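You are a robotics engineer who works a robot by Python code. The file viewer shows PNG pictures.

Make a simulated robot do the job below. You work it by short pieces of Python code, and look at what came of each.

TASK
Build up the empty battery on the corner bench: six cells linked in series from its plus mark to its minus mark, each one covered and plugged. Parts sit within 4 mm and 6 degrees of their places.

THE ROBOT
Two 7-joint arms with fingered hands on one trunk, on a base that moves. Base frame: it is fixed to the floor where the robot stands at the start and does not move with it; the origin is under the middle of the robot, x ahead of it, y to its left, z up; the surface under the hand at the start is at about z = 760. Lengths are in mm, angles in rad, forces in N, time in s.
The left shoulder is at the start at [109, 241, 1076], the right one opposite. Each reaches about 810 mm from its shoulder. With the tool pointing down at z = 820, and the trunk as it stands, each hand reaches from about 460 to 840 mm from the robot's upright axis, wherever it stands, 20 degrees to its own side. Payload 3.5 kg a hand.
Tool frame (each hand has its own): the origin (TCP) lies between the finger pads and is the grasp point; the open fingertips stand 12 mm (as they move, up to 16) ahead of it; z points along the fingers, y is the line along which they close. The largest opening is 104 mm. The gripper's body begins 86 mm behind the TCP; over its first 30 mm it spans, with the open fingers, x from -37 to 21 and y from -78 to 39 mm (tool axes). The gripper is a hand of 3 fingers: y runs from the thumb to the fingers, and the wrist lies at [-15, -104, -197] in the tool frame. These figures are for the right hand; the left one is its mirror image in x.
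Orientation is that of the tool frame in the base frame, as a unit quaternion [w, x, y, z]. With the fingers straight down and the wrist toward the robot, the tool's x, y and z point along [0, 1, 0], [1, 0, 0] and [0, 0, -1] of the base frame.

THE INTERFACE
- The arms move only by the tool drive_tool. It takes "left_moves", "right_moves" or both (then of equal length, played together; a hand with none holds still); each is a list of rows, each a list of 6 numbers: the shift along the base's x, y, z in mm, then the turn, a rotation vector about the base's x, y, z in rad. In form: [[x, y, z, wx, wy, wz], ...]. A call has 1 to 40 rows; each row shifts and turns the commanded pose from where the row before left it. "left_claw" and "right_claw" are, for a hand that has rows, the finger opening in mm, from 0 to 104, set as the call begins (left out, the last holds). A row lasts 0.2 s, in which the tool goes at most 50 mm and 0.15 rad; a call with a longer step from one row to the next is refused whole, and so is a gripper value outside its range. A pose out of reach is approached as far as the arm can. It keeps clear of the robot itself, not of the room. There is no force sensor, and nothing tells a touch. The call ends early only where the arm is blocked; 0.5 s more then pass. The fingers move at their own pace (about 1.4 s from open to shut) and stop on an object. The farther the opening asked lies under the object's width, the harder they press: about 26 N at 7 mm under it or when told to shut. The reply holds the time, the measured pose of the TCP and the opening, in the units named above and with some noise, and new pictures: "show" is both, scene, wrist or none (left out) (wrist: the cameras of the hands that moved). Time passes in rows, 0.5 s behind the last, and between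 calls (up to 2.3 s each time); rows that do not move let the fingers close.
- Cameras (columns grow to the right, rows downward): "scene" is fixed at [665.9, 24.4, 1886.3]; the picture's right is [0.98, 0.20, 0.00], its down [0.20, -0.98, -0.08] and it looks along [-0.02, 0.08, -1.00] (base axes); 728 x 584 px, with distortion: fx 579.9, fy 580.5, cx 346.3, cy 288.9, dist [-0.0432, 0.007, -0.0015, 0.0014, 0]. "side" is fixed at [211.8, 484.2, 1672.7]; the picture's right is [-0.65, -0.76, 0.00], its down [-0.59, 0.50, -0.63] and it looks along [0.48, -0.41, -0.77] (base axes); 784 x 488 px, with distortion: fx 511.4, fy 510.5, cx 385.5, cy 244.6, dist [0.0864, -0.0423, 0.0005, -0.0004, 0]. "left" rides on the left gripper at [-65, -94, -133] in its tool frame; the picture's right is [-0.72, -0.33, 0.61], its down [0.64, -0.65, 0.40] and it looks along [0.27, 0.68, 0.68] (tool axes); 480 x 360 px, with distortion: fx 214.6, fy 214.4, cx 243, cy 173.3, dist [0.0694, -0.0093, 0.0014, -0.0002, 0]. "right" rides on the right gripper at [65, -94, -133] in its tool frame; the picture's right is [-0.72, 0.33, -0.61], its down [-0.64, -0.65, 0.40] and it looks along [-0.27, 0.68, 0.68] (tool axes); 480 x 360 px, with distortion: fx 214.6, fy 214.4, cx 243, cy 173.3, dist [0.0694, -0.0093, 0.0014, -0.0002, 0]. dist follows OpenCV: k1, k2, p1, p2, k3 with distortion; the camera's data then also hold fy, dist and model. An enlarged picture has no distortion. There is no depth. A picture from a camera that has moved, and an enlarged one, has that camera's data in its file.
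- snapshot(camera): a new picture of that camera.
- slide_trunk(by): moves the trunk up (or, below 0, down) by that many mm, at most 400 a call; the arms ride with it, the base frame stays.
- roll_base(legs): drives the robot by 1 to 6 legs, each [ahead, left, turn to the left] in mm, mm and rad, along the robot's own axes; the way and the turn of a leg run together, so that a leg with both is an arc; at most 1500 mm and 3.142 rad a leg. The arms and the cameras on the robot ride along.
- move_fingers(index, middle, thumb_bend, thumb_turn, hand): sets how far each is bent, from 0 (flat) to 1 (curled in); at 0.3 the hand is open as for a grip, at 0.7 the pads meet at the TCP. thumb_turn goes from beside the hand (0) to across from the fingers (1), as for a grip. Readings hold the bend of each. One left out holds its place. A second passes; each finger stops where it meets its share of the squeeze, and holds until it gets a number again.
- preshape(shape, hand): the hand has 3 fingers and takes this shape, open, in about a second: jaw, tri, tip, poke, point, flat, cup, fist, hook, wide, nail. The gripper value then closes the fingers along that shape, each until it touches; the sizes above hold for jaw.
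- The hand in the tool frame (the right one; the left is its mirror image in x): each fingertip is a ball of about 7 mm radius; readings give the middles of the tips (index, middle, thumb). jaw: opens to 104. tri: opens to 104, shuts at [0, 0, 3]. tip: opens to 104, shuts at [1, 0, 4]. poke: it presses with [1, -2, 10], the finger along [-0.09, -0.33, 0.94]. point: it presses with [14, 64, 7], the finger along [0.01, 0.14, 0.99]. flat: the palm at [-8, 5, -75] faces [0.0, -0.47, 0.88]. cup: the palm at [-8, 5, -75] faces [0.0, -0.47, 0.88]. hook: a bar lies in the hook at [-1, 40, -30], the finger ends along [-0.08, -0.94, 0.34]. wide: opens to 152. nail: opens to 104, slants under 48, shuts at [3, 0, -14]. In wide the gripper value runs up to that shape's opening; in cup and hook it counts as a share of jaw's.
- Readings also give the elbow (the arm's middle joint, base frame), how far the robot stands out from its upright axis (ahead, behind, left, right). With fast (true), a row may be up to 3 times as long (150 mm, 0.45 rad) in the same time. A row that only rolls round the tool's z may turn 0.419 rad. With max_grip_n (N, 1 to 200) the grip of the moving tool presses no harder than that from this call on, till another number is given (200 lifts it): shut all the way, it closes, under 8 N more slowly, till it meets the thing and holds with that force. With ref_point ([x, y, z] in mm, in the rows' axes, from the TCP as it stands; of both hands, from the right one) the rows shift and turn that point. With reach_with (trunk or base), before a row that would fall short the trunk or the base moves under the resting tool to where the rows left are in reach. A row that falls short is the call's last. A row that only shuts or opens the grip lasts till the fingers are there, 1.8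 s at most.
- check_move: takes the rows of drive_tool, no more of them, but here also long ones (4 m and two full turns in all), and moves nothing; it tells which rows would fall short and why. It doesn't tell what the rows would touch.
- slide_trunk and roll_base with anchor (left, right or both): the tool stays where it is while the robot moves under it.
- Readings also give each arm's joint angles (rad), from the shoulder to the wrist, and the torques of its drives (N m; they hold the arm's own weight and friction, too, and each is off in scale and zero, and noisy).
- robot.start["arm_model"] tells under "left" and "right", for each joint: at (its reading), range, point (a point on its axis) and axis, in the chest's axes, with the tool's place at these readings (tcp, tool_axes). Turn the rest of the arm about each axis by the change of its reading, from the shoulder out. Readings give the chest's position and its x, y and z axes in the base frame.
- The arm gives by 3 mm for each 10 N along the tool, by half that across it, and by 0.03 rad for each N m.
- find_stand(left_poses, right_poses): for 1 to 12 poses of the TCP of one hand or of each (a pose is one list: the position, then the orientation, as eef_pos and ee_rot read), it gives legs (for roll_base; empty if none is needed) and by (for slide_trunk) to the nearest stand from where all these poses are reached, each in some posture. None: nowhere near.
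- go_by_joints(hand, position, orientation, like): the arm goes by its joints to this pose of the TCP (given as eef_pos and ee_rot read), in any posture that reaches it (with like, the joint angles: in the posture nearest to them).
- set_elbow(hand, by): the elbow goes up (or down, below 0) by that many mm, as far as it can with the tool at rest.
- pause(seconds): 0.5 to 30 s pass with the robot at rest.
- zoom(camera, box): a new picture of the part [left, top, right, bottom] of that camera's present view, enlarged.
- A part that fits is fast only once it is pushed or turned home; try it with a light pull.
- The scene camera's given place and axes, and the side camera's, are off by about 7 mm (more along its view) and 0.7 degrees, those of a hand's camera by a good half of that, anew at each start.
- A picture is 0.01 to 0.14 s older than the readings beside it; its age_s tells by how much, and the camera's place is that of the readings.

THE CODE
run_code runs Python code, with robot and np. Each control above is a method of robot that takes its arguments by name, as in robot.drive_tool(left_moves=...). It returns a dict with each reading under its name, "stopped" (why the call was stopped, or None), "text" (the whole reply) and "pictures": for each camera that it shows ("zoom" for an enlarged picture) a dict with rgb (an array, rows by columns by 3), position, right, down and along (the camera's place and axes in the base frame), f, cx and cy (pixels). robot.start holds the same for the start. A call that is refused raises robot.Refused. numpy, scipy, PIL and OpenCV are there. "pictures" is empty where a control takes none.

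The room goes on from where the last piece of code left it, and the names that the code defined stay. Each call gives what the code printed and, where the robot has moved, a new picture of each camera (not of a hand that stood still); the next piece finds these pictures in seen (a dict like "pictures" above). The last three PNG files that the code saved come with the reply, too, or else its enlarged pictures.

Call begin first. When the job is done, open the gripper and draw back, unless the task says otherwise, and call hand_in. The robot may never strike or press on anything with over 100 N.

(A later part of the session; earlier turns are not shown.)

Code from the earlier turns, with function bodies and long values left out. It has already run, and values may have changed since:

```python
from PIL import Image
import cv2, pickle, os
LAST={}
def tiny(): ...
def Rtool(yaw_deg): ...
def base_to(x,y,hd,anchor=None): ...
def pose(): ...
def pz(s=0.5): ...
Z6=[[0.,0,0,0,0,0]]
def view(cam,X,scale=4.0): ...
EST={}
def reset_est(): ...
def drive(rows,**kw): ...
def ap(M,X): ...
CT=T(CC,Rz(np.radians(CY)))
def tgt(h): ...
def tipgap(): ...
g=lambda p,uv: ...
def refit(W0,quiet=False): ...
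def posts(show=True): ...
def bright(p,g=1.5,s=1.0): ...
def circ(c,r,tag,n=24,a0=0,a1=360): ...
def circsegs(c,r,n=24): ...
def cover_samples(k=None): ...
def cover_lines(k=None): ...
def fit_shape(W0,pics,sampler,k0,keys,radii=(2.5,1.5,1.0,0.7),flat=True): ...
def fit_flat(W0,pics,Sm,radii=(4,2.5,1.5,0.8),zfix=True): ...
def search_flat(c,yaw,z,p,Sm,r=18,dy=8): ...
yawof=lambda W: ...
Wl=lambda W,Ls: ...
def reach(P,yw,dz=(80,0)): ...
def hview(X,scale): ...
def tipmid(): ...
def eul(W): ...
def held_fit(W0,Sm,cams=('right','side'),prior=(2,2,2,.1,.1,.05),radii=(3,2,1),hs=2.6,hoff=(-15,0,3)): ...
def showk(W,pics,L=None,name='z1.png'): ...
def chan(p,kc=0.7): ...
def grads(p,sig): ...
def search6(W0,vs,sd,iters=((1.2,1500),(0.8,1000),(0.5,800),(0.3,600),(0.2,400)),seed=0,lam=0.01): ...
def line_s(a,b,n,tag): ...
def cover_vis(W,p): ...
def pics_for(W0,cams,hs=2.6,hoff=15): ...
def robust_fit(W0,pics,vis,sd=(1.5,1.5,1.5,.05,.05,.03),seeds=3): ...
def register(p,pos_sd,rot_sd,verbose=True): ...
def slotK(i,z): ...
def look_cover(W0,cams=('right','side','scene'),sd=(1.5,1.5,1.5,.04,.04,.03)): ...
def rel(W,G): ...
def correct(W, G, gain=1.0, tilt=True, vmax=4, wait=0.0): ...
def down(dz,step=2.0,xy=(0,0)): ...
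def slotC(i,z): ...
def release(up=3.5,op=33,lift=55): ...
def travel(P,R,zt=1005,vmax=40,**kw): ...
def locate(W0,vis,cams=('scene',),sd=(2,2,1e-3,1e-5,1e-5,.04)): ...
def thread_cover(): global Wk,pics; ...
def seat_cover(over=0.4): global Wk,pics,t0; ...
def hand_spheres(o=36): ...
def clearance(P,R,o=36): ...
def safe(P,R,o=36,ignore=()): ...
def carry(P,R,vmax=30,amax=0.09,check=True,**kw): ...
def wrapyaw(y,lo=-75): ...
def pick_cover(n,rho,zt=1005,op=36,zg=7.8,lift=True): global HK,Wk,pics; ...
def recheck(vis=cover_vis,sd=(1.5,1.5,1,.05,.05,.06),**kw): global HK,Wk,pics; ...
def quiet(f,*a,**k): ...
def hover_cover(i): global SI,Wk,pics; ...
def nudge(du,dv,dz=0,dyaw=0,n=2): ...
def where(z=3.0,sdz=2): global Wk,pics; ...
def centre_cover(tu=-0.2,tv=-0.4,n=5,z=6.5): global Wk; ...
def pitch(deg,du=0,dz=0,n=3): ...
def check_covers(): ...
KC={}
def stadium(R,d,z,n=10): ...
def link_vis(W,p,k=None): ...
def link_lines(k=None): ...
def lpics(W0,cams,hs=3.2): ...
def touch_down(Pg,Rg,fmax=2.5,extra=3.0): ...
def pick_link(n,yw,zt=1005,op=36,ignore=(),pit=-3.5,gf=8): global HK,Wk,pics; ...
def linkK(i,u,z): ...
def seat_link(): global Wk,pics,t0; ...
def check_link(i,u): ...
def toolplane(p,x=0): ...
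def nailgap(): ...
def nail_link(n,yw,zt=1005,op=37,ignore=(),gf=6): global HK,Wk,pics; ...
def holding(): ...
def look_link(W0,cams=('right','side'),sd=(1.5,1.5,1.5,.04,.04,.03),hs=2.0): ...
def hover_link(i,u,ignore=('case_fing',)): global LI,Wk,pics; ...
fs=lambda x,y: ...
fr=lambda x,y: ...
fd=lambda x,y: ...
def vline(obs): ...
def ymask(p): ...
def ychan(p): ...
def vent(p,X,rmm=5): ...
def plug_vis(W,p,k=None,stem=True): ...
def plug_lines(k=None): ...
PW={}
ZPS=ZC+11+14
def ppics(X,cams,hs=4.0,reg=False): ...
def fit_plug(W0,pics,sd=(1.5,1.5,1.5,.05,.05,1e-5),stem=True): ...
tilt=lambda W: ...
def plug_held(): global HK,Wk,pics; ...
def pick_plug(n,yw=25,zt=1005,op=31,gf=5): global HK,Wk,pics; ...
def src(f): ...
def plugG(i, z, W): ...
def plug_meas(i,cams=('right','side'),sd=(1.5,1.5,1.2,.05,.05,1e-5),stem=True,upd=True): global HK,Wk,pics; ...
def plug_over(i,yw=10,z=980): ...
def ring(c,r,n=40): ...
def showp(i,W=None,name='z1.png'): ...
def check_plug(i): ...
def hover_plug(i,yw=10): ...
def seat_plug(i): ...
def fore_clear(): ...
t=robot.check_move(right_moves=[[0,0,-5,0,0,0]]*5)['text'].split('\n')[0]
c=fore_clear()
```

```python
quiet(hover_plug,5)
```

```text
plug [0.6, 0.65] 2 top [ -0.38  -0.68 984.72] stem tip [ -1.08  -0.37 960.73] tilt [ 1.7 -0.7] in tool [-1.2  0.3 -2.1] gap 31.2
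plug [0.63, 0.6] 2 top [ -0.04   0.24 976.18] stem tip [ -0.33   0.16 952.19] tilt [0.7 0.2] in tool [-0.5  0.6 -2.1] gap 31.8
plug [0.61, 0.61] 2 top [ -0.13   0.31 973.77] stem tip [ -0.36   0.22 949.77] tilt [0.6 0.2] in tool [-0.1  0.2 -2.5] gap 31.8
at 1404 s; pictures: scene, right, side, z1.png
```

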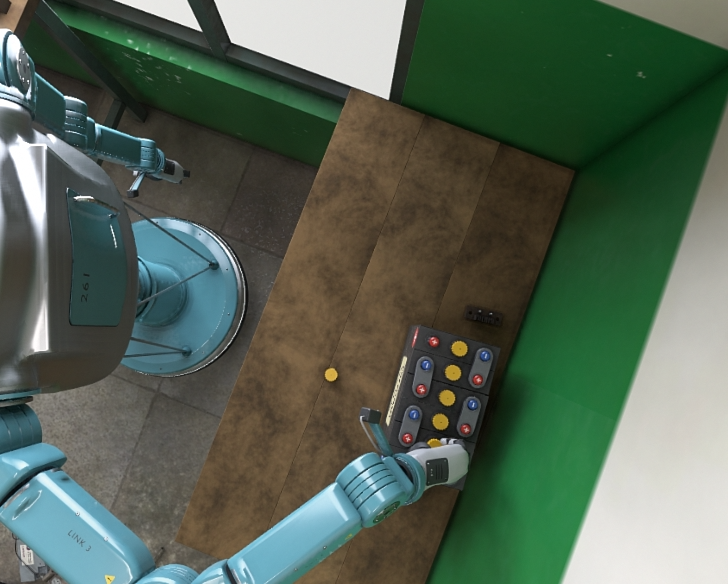

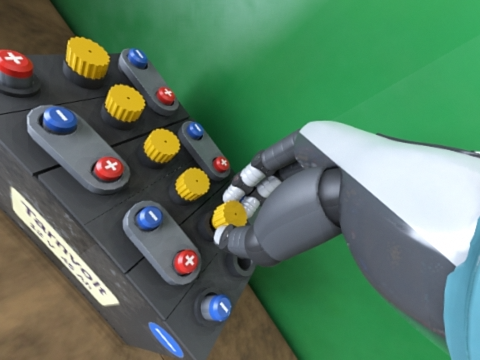

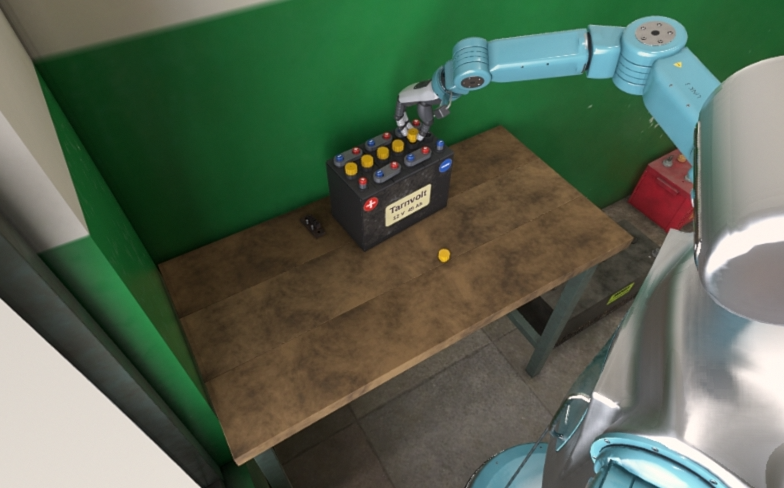

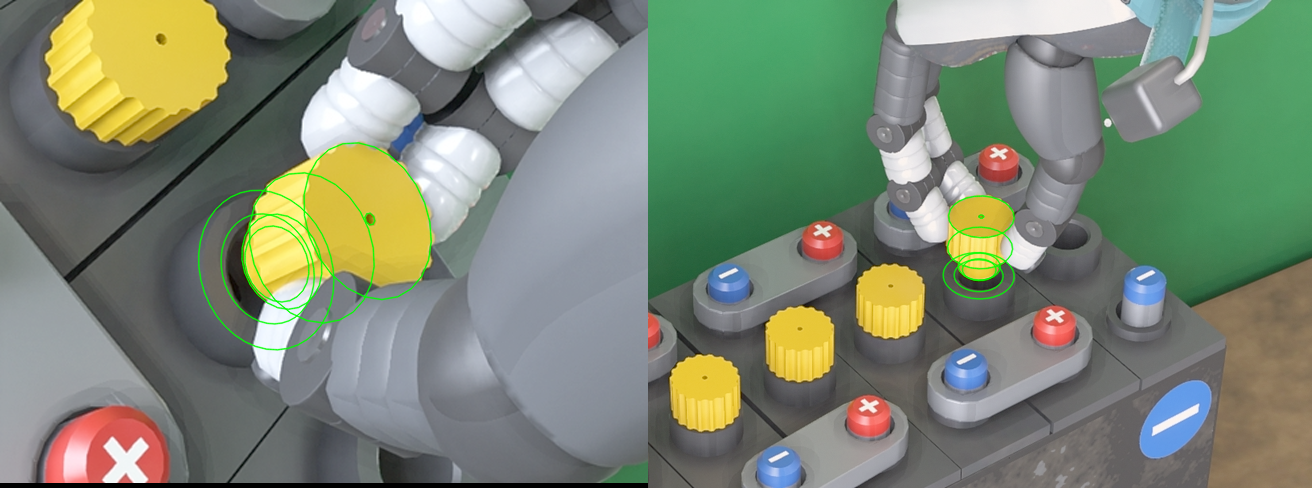

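```python
quiet(seat_plug,5); print(reach(np.r_[PW['P6'][:2],782],20))
```

```text
F [-0.7 -0.3  0.4] plug [0.5, 0.67] 2 top [  1.04  -0.34 969.22] stem tip [  0.81  -0.5  945.22] tilt [0.6 0.4] in tool [-0.3  0.6 -2.1] gap 31.8
F [-0.9 -0.7  0.5] plug [0.52, 0.67] 2 top [ -0.25  -0.25 966.48] stem tip [ -0.86  -0.62 942.49] tilt [1.5 0.9] in tool [-0.3  0.  -3.3] gap 31.8
F [-0.5  0.5 -0.1] plug [0.54, 0.56] 2 top [ -0.2    0.15 962.05] stem tip [ -0.09   0.06 938.05] tilt [-0.3  0.2] in tool [-0.3 -0.3 -2.7] gap 31.8
F [-1.4  0.2  0.1] plug [0.5, 0.58] 2 top [ -0.24   0.03 960.95] stem tip [ -0.2    0.14 936.95] tilt [-0.1 -0.3] in tool [-0.2 -0.3 -3.2] gap 31.8
push F [-4.3  0.6 -5.9] plug [0.6, 0.67] 2 top [ -0.15   0.29 960.87] stem tip [ -0.38   0.47 936.87] tilt [ 0.6 -0.4] in tool [-0.2 -0.2 -4.6] gap 31.8
ok
at 1416 s; pictures: scene, right, side, z1.png
```

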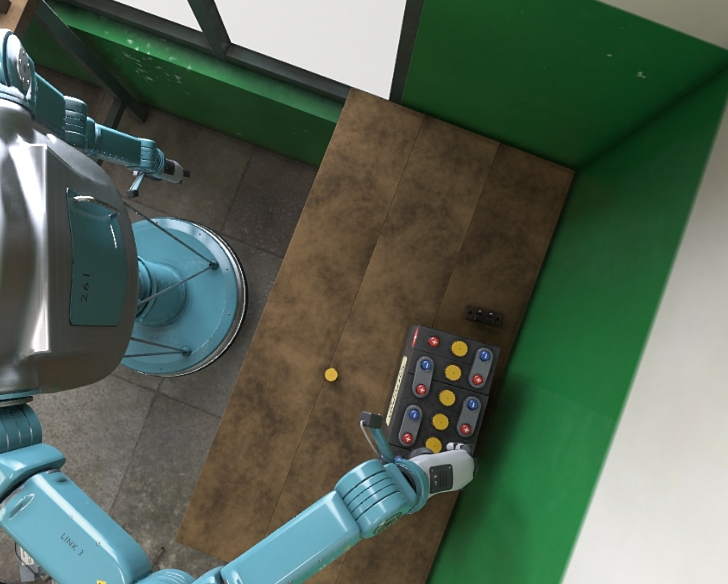

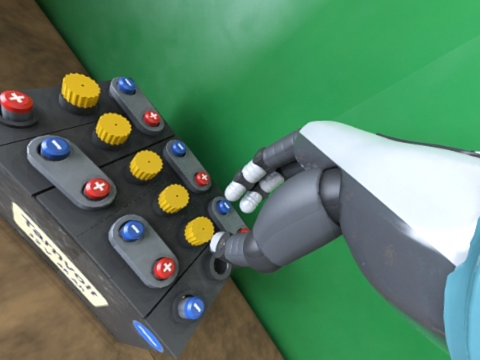

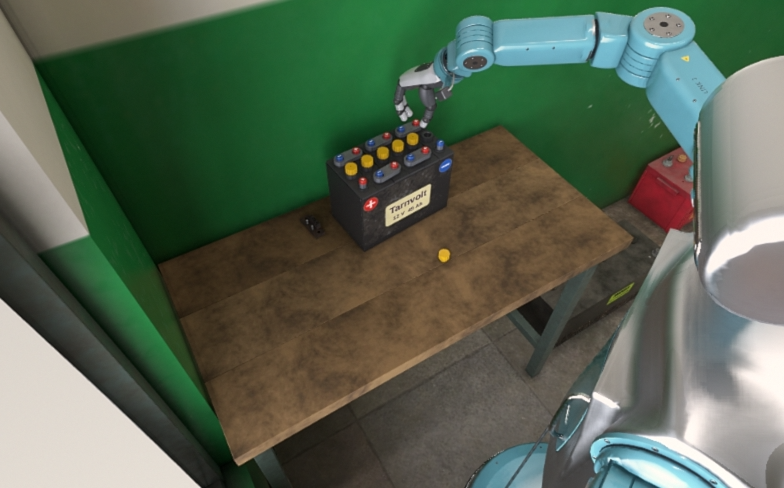

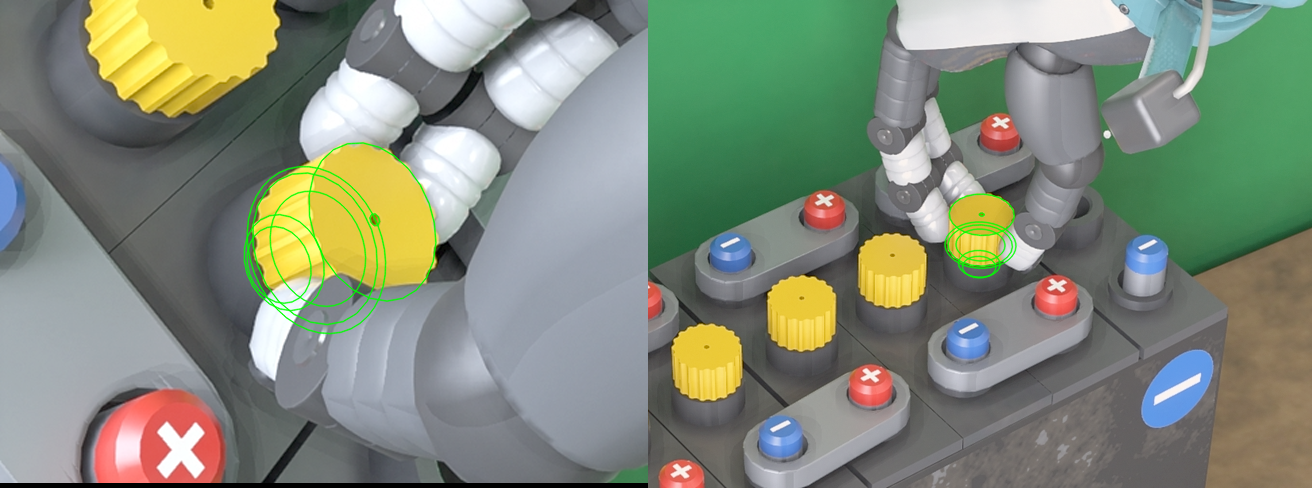

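```python
quiet(pick_plug,'P6',20,1008); quiet(hover_plug,6)
```

```text
hand cam [-0.92 -1.89  0.  ]
  centre [ 0.93 -0.11  0.  ]
  centre [ 0.04 -0.19  0.  ]
gap 31.6
held [0.44] 1 top in tool [-0.6  0.3 -3.2] tilt [ 2.4 -3.5] [[9.0, 15.4, 3.9], [-9.3, 15.9, 4.3], [0.0, -16.0, 3.4]]
plug [0.55, 0.37] 2 top [ -0.86  -1.49 984.25] stem tip [ -1.3   -0.45 960.28] tilt [ 1.  -2.5] in tool [-1.4 -0.1 -4. ] gap 31.8
plug [0.55, 0.56] 2 top [  1.15  -0.15 976.24] stem tip [  0.53   0.17 952.25] tilt [ 1.5 -0.8] in tool [-1.3  1.  -3.4] gap 31.8
plug [0.55, 0.6] 2 top [ -0.02  -0.32 973.94] stem tip [ -0.76   0.02 949.95] tilt [ 1.8 -0.8] in tool [-1.4  0.9 -3.6] gap 31.8
at 1437 s; pictures: scene, right, side, z1.png
```

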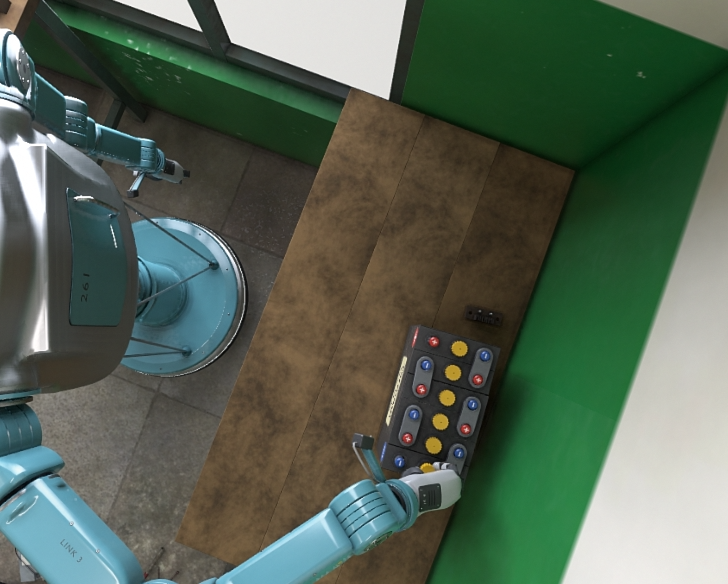

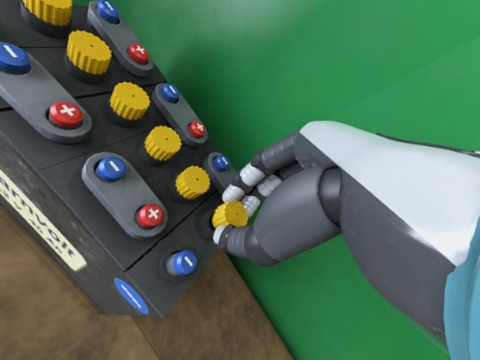

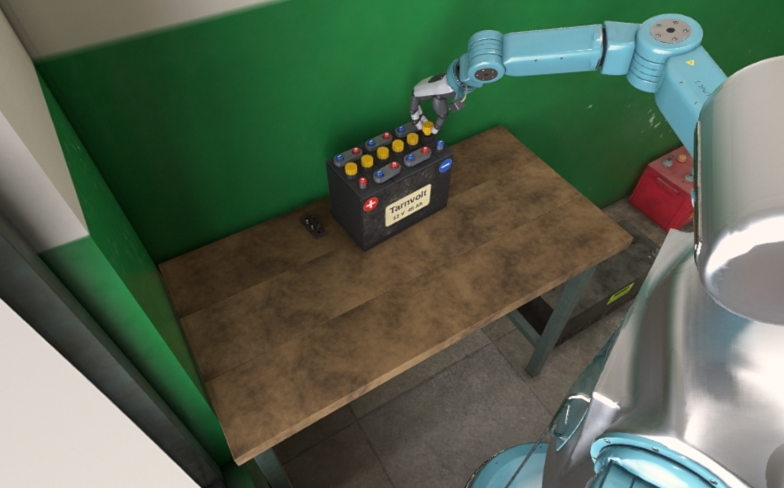

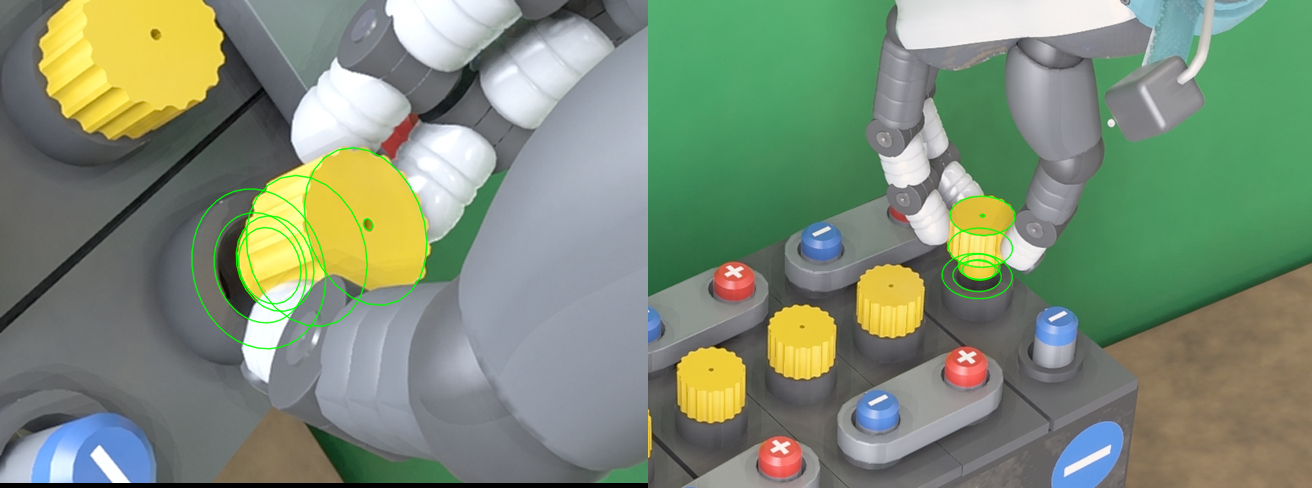

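```python
quiet(seat_plug,6); quiet(carry,np.array([660,-150,1040.]),Rtool(10))
```

```text
F [-0.4  0.   0.4] plug [0.48, 0.65] 2 top [ -0.38   0.62 969.31] stem tip [ -1.29   0.21 945.33] tilt [2.2 1. ] in tool [-0.7  0.5 -3.4] gap 31.8
F [-0.5  0.   0.2] plug [0.44, 0.65] 2 top [  0.5   -0.22 966.33] stem tip [ -0.26  -0.5  942.34] tilt [1.8 0.7] in tool [-1.2  0.5 -4.4] gap 32.8
F [-0.1  1.6 -0.2] plug [0.54, 0.58] 2 top [ -0.27   1.43 962.38] stem tip [ -1.12   0.14 938.43] tilt [2.  3.1] in tool [ 0.2  0.2 -4.2] gap 32.8
F [-0.3 -0.2  0.1] plug [0.6, 0.65] 2 top [  0.2    0.42 961.  ] stem tip [ -0.62   0.1  937.01] tilt [2.  0.8] in tool [-0.8  0.4 -4.8] gap 32.0
push F [-1.2  0.4 -4.7] plug [0.54, 0.6] 2 top [ -0.29  -0.17 961.08] stem tip [ -0.41  -0.5  937.08] tilt [0.3 0.8] in tool [-1.1 -1.  -6.2] gap 31.7
at 1452 s; pictures: scene, right, side, z1.png
```

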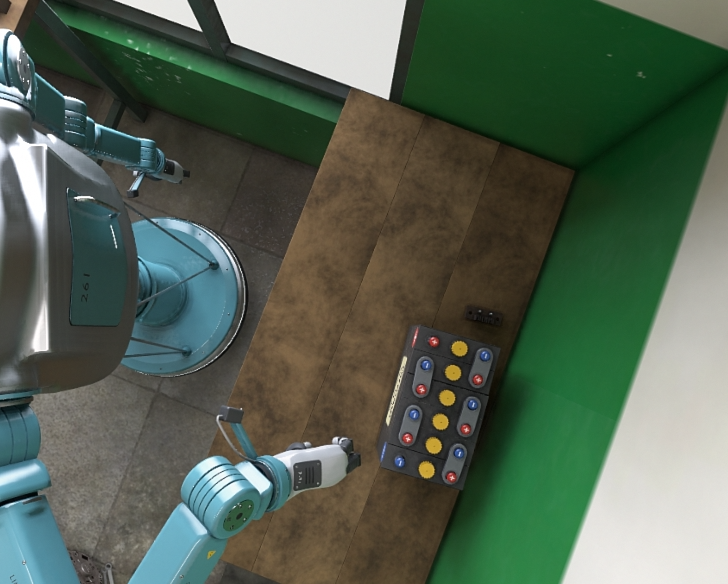

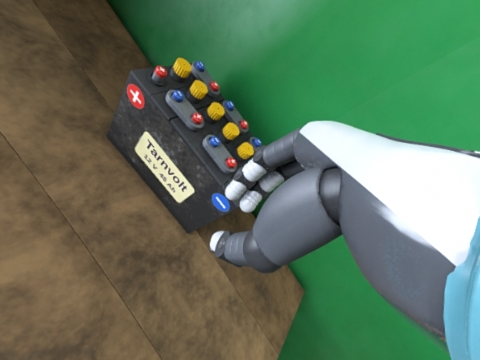

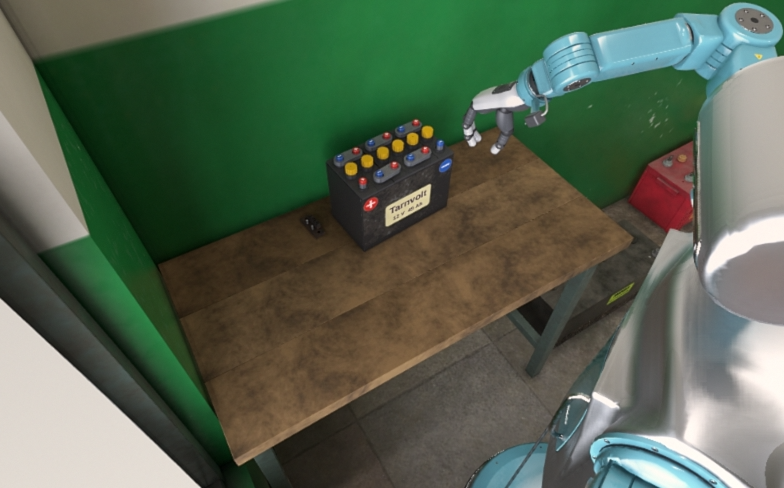

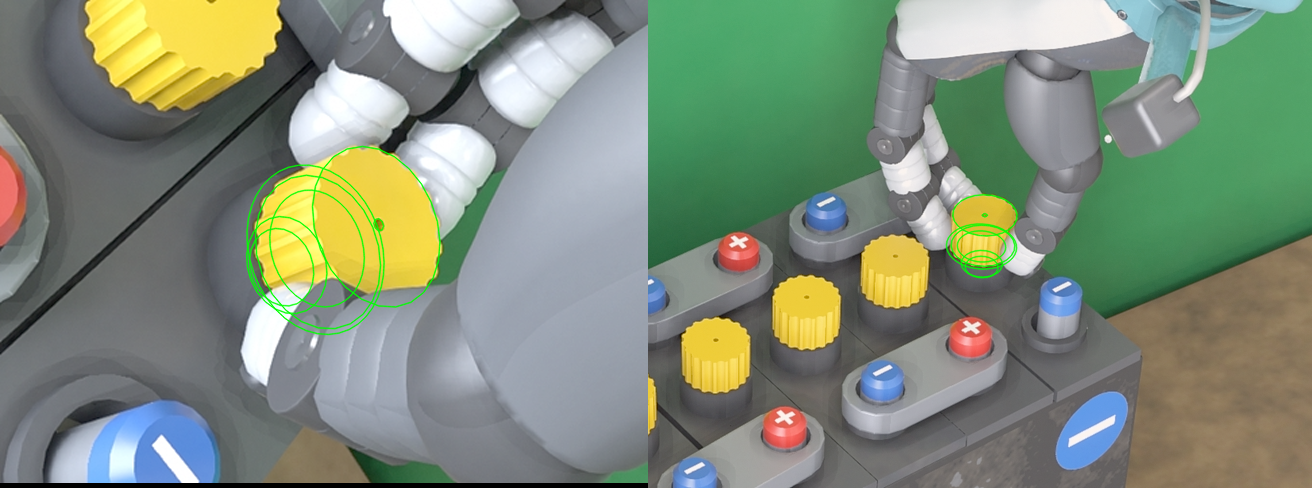

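```python
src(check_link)
quiet(posts)
KC0={i:KC[i].copy() for i in KC}
quiet(check_covers)
for i in range(1,7):
    W,pp=check_plug(i); print('    vs slot',(np.linalg.inv(slotC(i,ZPS))@np.r_[W[:3,3],1])[:3].round(2))
for i,u in ((1,43),(2,-43),(3,43),(4,-43),(5,43)): quiet(check_link,i,u)
a=view('scene',ap(CT,[0,0,15]),3.0); b=view('side',ap(CT,[0,0,5]),4.6)
Image.fromarray(np.clip(255*(np.asarray(a['rgb'])/255.)**(1/1.4),0,255).astype(np.uint8)).save('f1.png')
Image.fromarray(np.clip(255*(np.asarray(b['rgb'])/255.)**(1/1.4),0,255).astype(np.uint8)).save('f2.png')
```

```text
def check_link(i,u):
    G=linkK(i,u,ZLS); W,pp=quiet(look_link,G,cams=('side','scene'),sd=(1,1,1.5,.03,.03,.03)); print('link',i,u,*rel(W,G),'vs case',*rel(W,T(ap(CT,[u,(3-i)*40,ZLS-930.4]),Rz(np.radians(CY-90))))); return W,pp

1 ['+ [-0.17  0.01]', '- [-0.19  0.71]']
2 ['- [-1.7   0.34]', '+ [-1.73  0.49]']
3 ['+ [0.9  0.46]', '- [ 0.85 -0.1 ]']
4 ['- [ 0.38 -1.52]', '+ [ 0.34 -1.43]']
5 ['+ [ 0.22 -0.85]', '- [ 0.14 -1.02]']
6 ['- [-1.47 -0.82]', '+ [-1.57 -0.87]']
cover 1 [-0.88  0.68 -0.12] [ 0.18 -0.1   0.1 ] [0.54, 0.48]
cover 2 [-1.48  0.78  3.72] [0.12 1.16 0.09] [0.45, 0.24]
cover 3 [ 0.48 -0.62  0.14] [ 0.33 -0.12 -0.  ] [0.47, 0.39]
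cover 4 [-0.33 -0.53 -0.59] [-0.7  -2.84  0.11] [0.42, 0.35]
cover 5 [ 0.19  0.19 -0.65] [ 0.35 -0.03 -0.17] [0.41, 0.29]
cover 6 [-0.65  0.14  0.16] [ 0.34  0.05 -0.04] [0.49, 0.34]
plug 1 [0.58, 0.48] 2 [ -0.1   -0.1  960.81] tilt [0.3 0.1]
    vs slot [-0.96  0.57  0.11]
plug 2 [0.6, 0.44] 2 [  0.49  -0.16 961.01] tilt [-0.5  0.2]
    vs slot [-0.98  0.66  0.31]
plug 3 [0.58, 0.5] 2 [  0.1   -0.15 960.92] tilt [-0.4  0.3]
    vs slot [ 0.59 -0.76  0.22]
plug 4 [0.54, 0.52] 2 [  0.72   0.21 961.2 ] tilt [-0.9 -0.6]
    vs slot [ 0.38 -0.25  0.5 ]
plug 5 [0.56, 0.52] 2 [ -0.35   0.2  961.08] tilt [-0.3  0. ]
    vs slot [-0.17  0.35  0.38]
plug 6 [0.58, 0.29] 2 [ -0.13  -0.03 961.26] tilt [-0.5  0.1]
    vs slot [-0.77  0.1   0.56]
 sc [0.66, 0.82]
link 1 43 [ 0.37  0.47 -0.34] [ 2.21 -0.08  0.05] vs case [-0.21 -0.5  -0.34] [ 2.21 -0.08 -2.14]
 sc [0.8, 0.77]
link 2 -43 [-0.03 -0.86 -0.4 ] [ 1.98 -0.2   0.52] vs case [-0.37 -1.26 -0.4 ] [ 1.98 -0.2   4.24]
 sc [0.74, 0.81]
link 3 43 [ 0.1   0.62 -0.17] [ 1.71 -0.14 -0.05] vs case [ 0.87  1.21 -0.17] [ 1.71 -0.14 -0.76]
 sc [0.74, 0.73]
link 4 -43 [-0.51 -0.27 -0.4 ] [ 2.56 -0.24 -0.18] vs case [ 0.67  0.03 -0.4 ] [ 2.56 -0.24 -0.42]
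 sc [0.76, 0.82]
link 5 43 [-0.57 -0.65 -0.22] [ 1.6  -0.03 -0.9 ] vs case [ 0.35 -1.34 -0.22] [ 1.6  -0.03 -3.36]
at 1452 s; pictures: f1.png, f2.png
```

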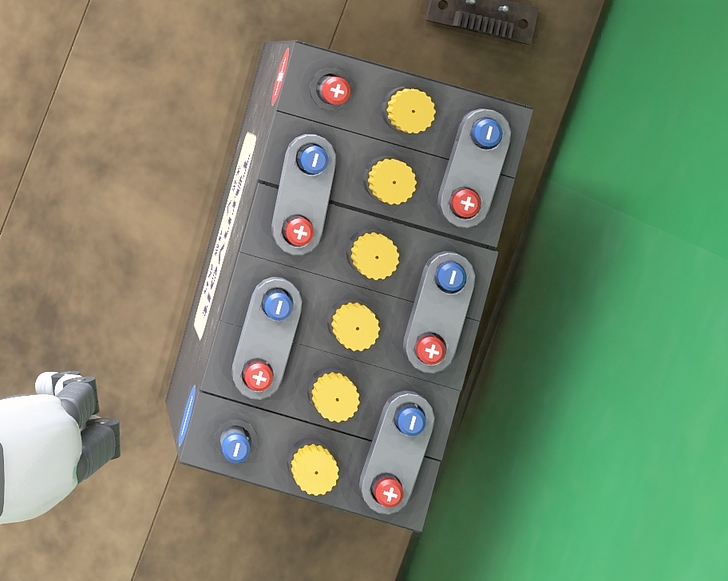

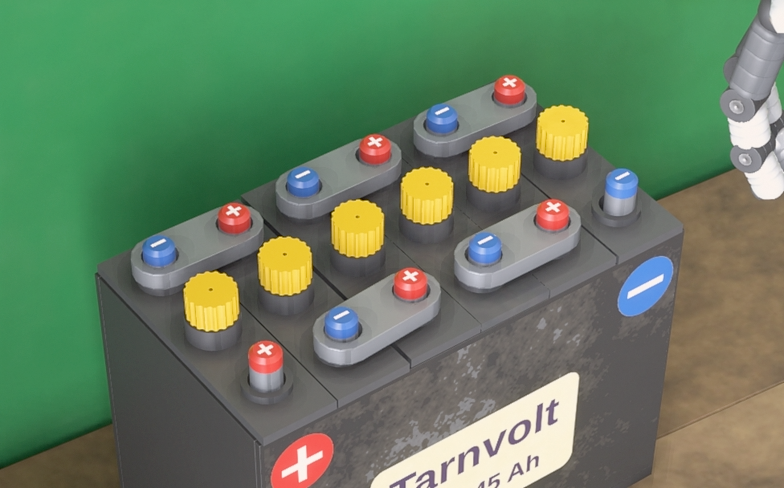

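```python
for i in KC: KC[i]=KC0[i]
p=register(view('side',ap(CT,[-55,50,5]),6),0.7,1e-5,False)
q=hview(ap(CT,[-66,40,5]),4)
def edge(i):
    W=KC0[i]; return np.array([[ap(W,[-68.5,-19.5,0]),ap(W,[-68.5,19.5,0])]]) 
im=np.asarray(p['rgb']); im=np.clip(255*(im/255.)**(1/1.8),0,255).astype(np.uint8)
h,w=im.shape[:2]; im=cv2.resize(im[h//2-130:h//2+130,w//2-230:w//2+230],None,fx=2.4,fy=2.4,interpolation=cv2.INTER_CUBIC); Image.fromarray(im).save('f1.png')
im=np.asarray(q['rgb']); im=np.clip(255*(im/255.)**(1/1.6),0,255).astype(np.uint8); Image.fromarray(cv2.resize(im,None,fx=2,fy=2,interpolation=cv2.INTER_CUBIC)).save('f2.png')
```

```text
at 1452 s; pictures: f1.png, f2.png
```

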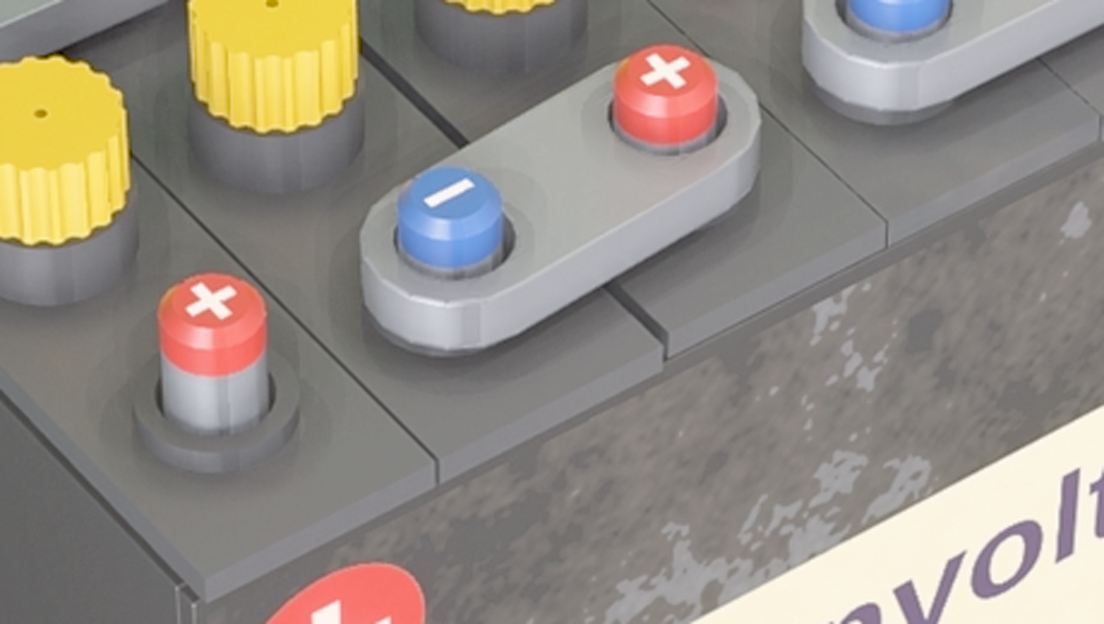

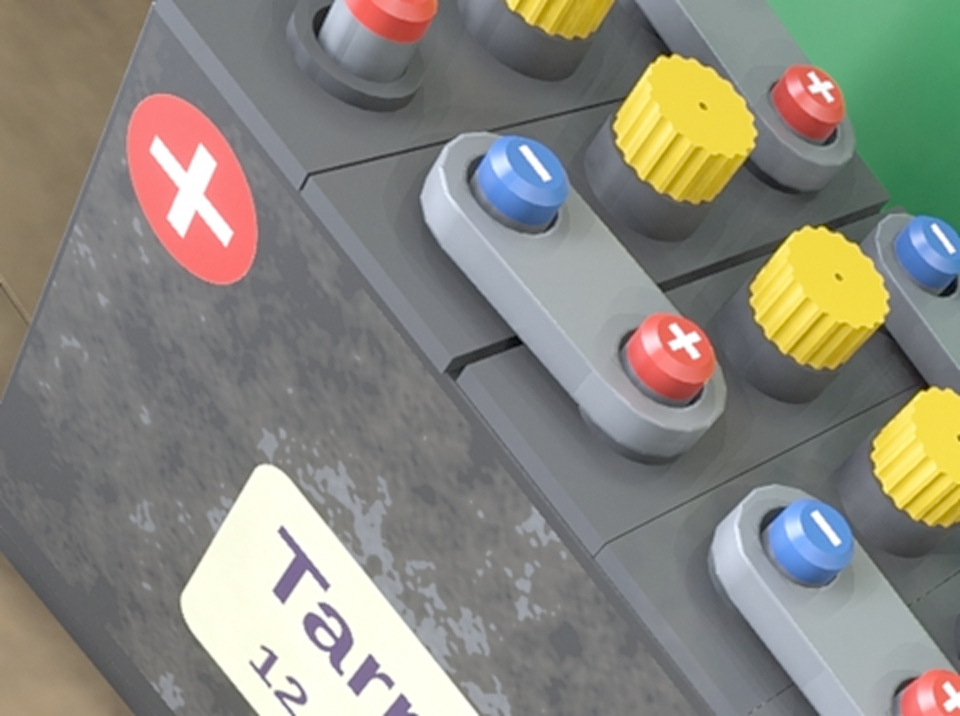

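```python
quiet(carry,np.array([635,-150,1060.]),Rtool(10)); drive(Z6*3,right_claw=80); pz(2); print(pose()[0].round(0),LAST['right_fingertips']); tiny()
```

```text
[ 635. -150. 1061.] [[10.1, 46.8, 3.9], [-8.1, 47.3, 3.8], [0.2, -48.0, 3.2]]
at 1456 s; pictures: scene, right, side, tiny.png
```

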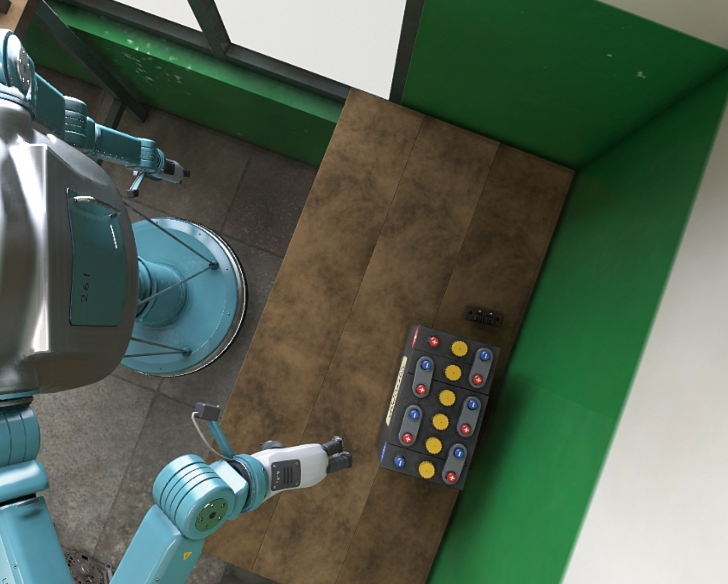

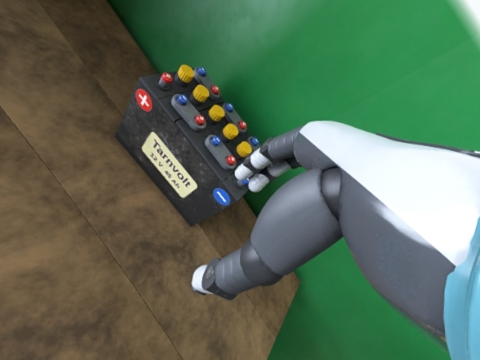

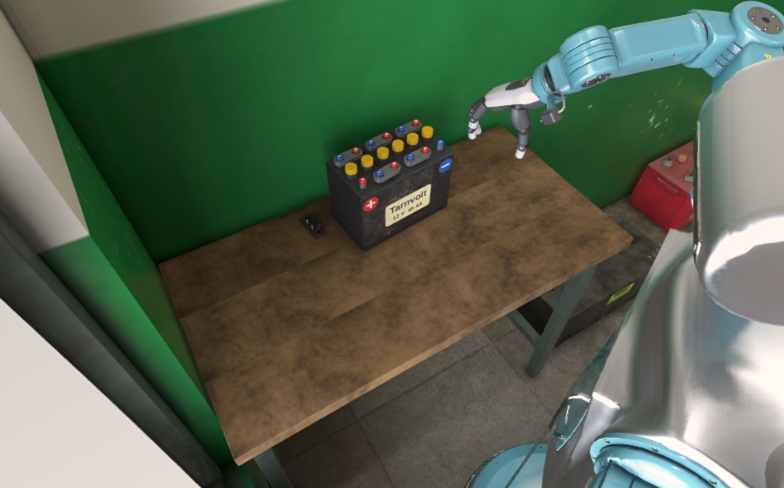

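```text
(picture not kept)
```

Request:
hand_in()

```text
Handed in.
```

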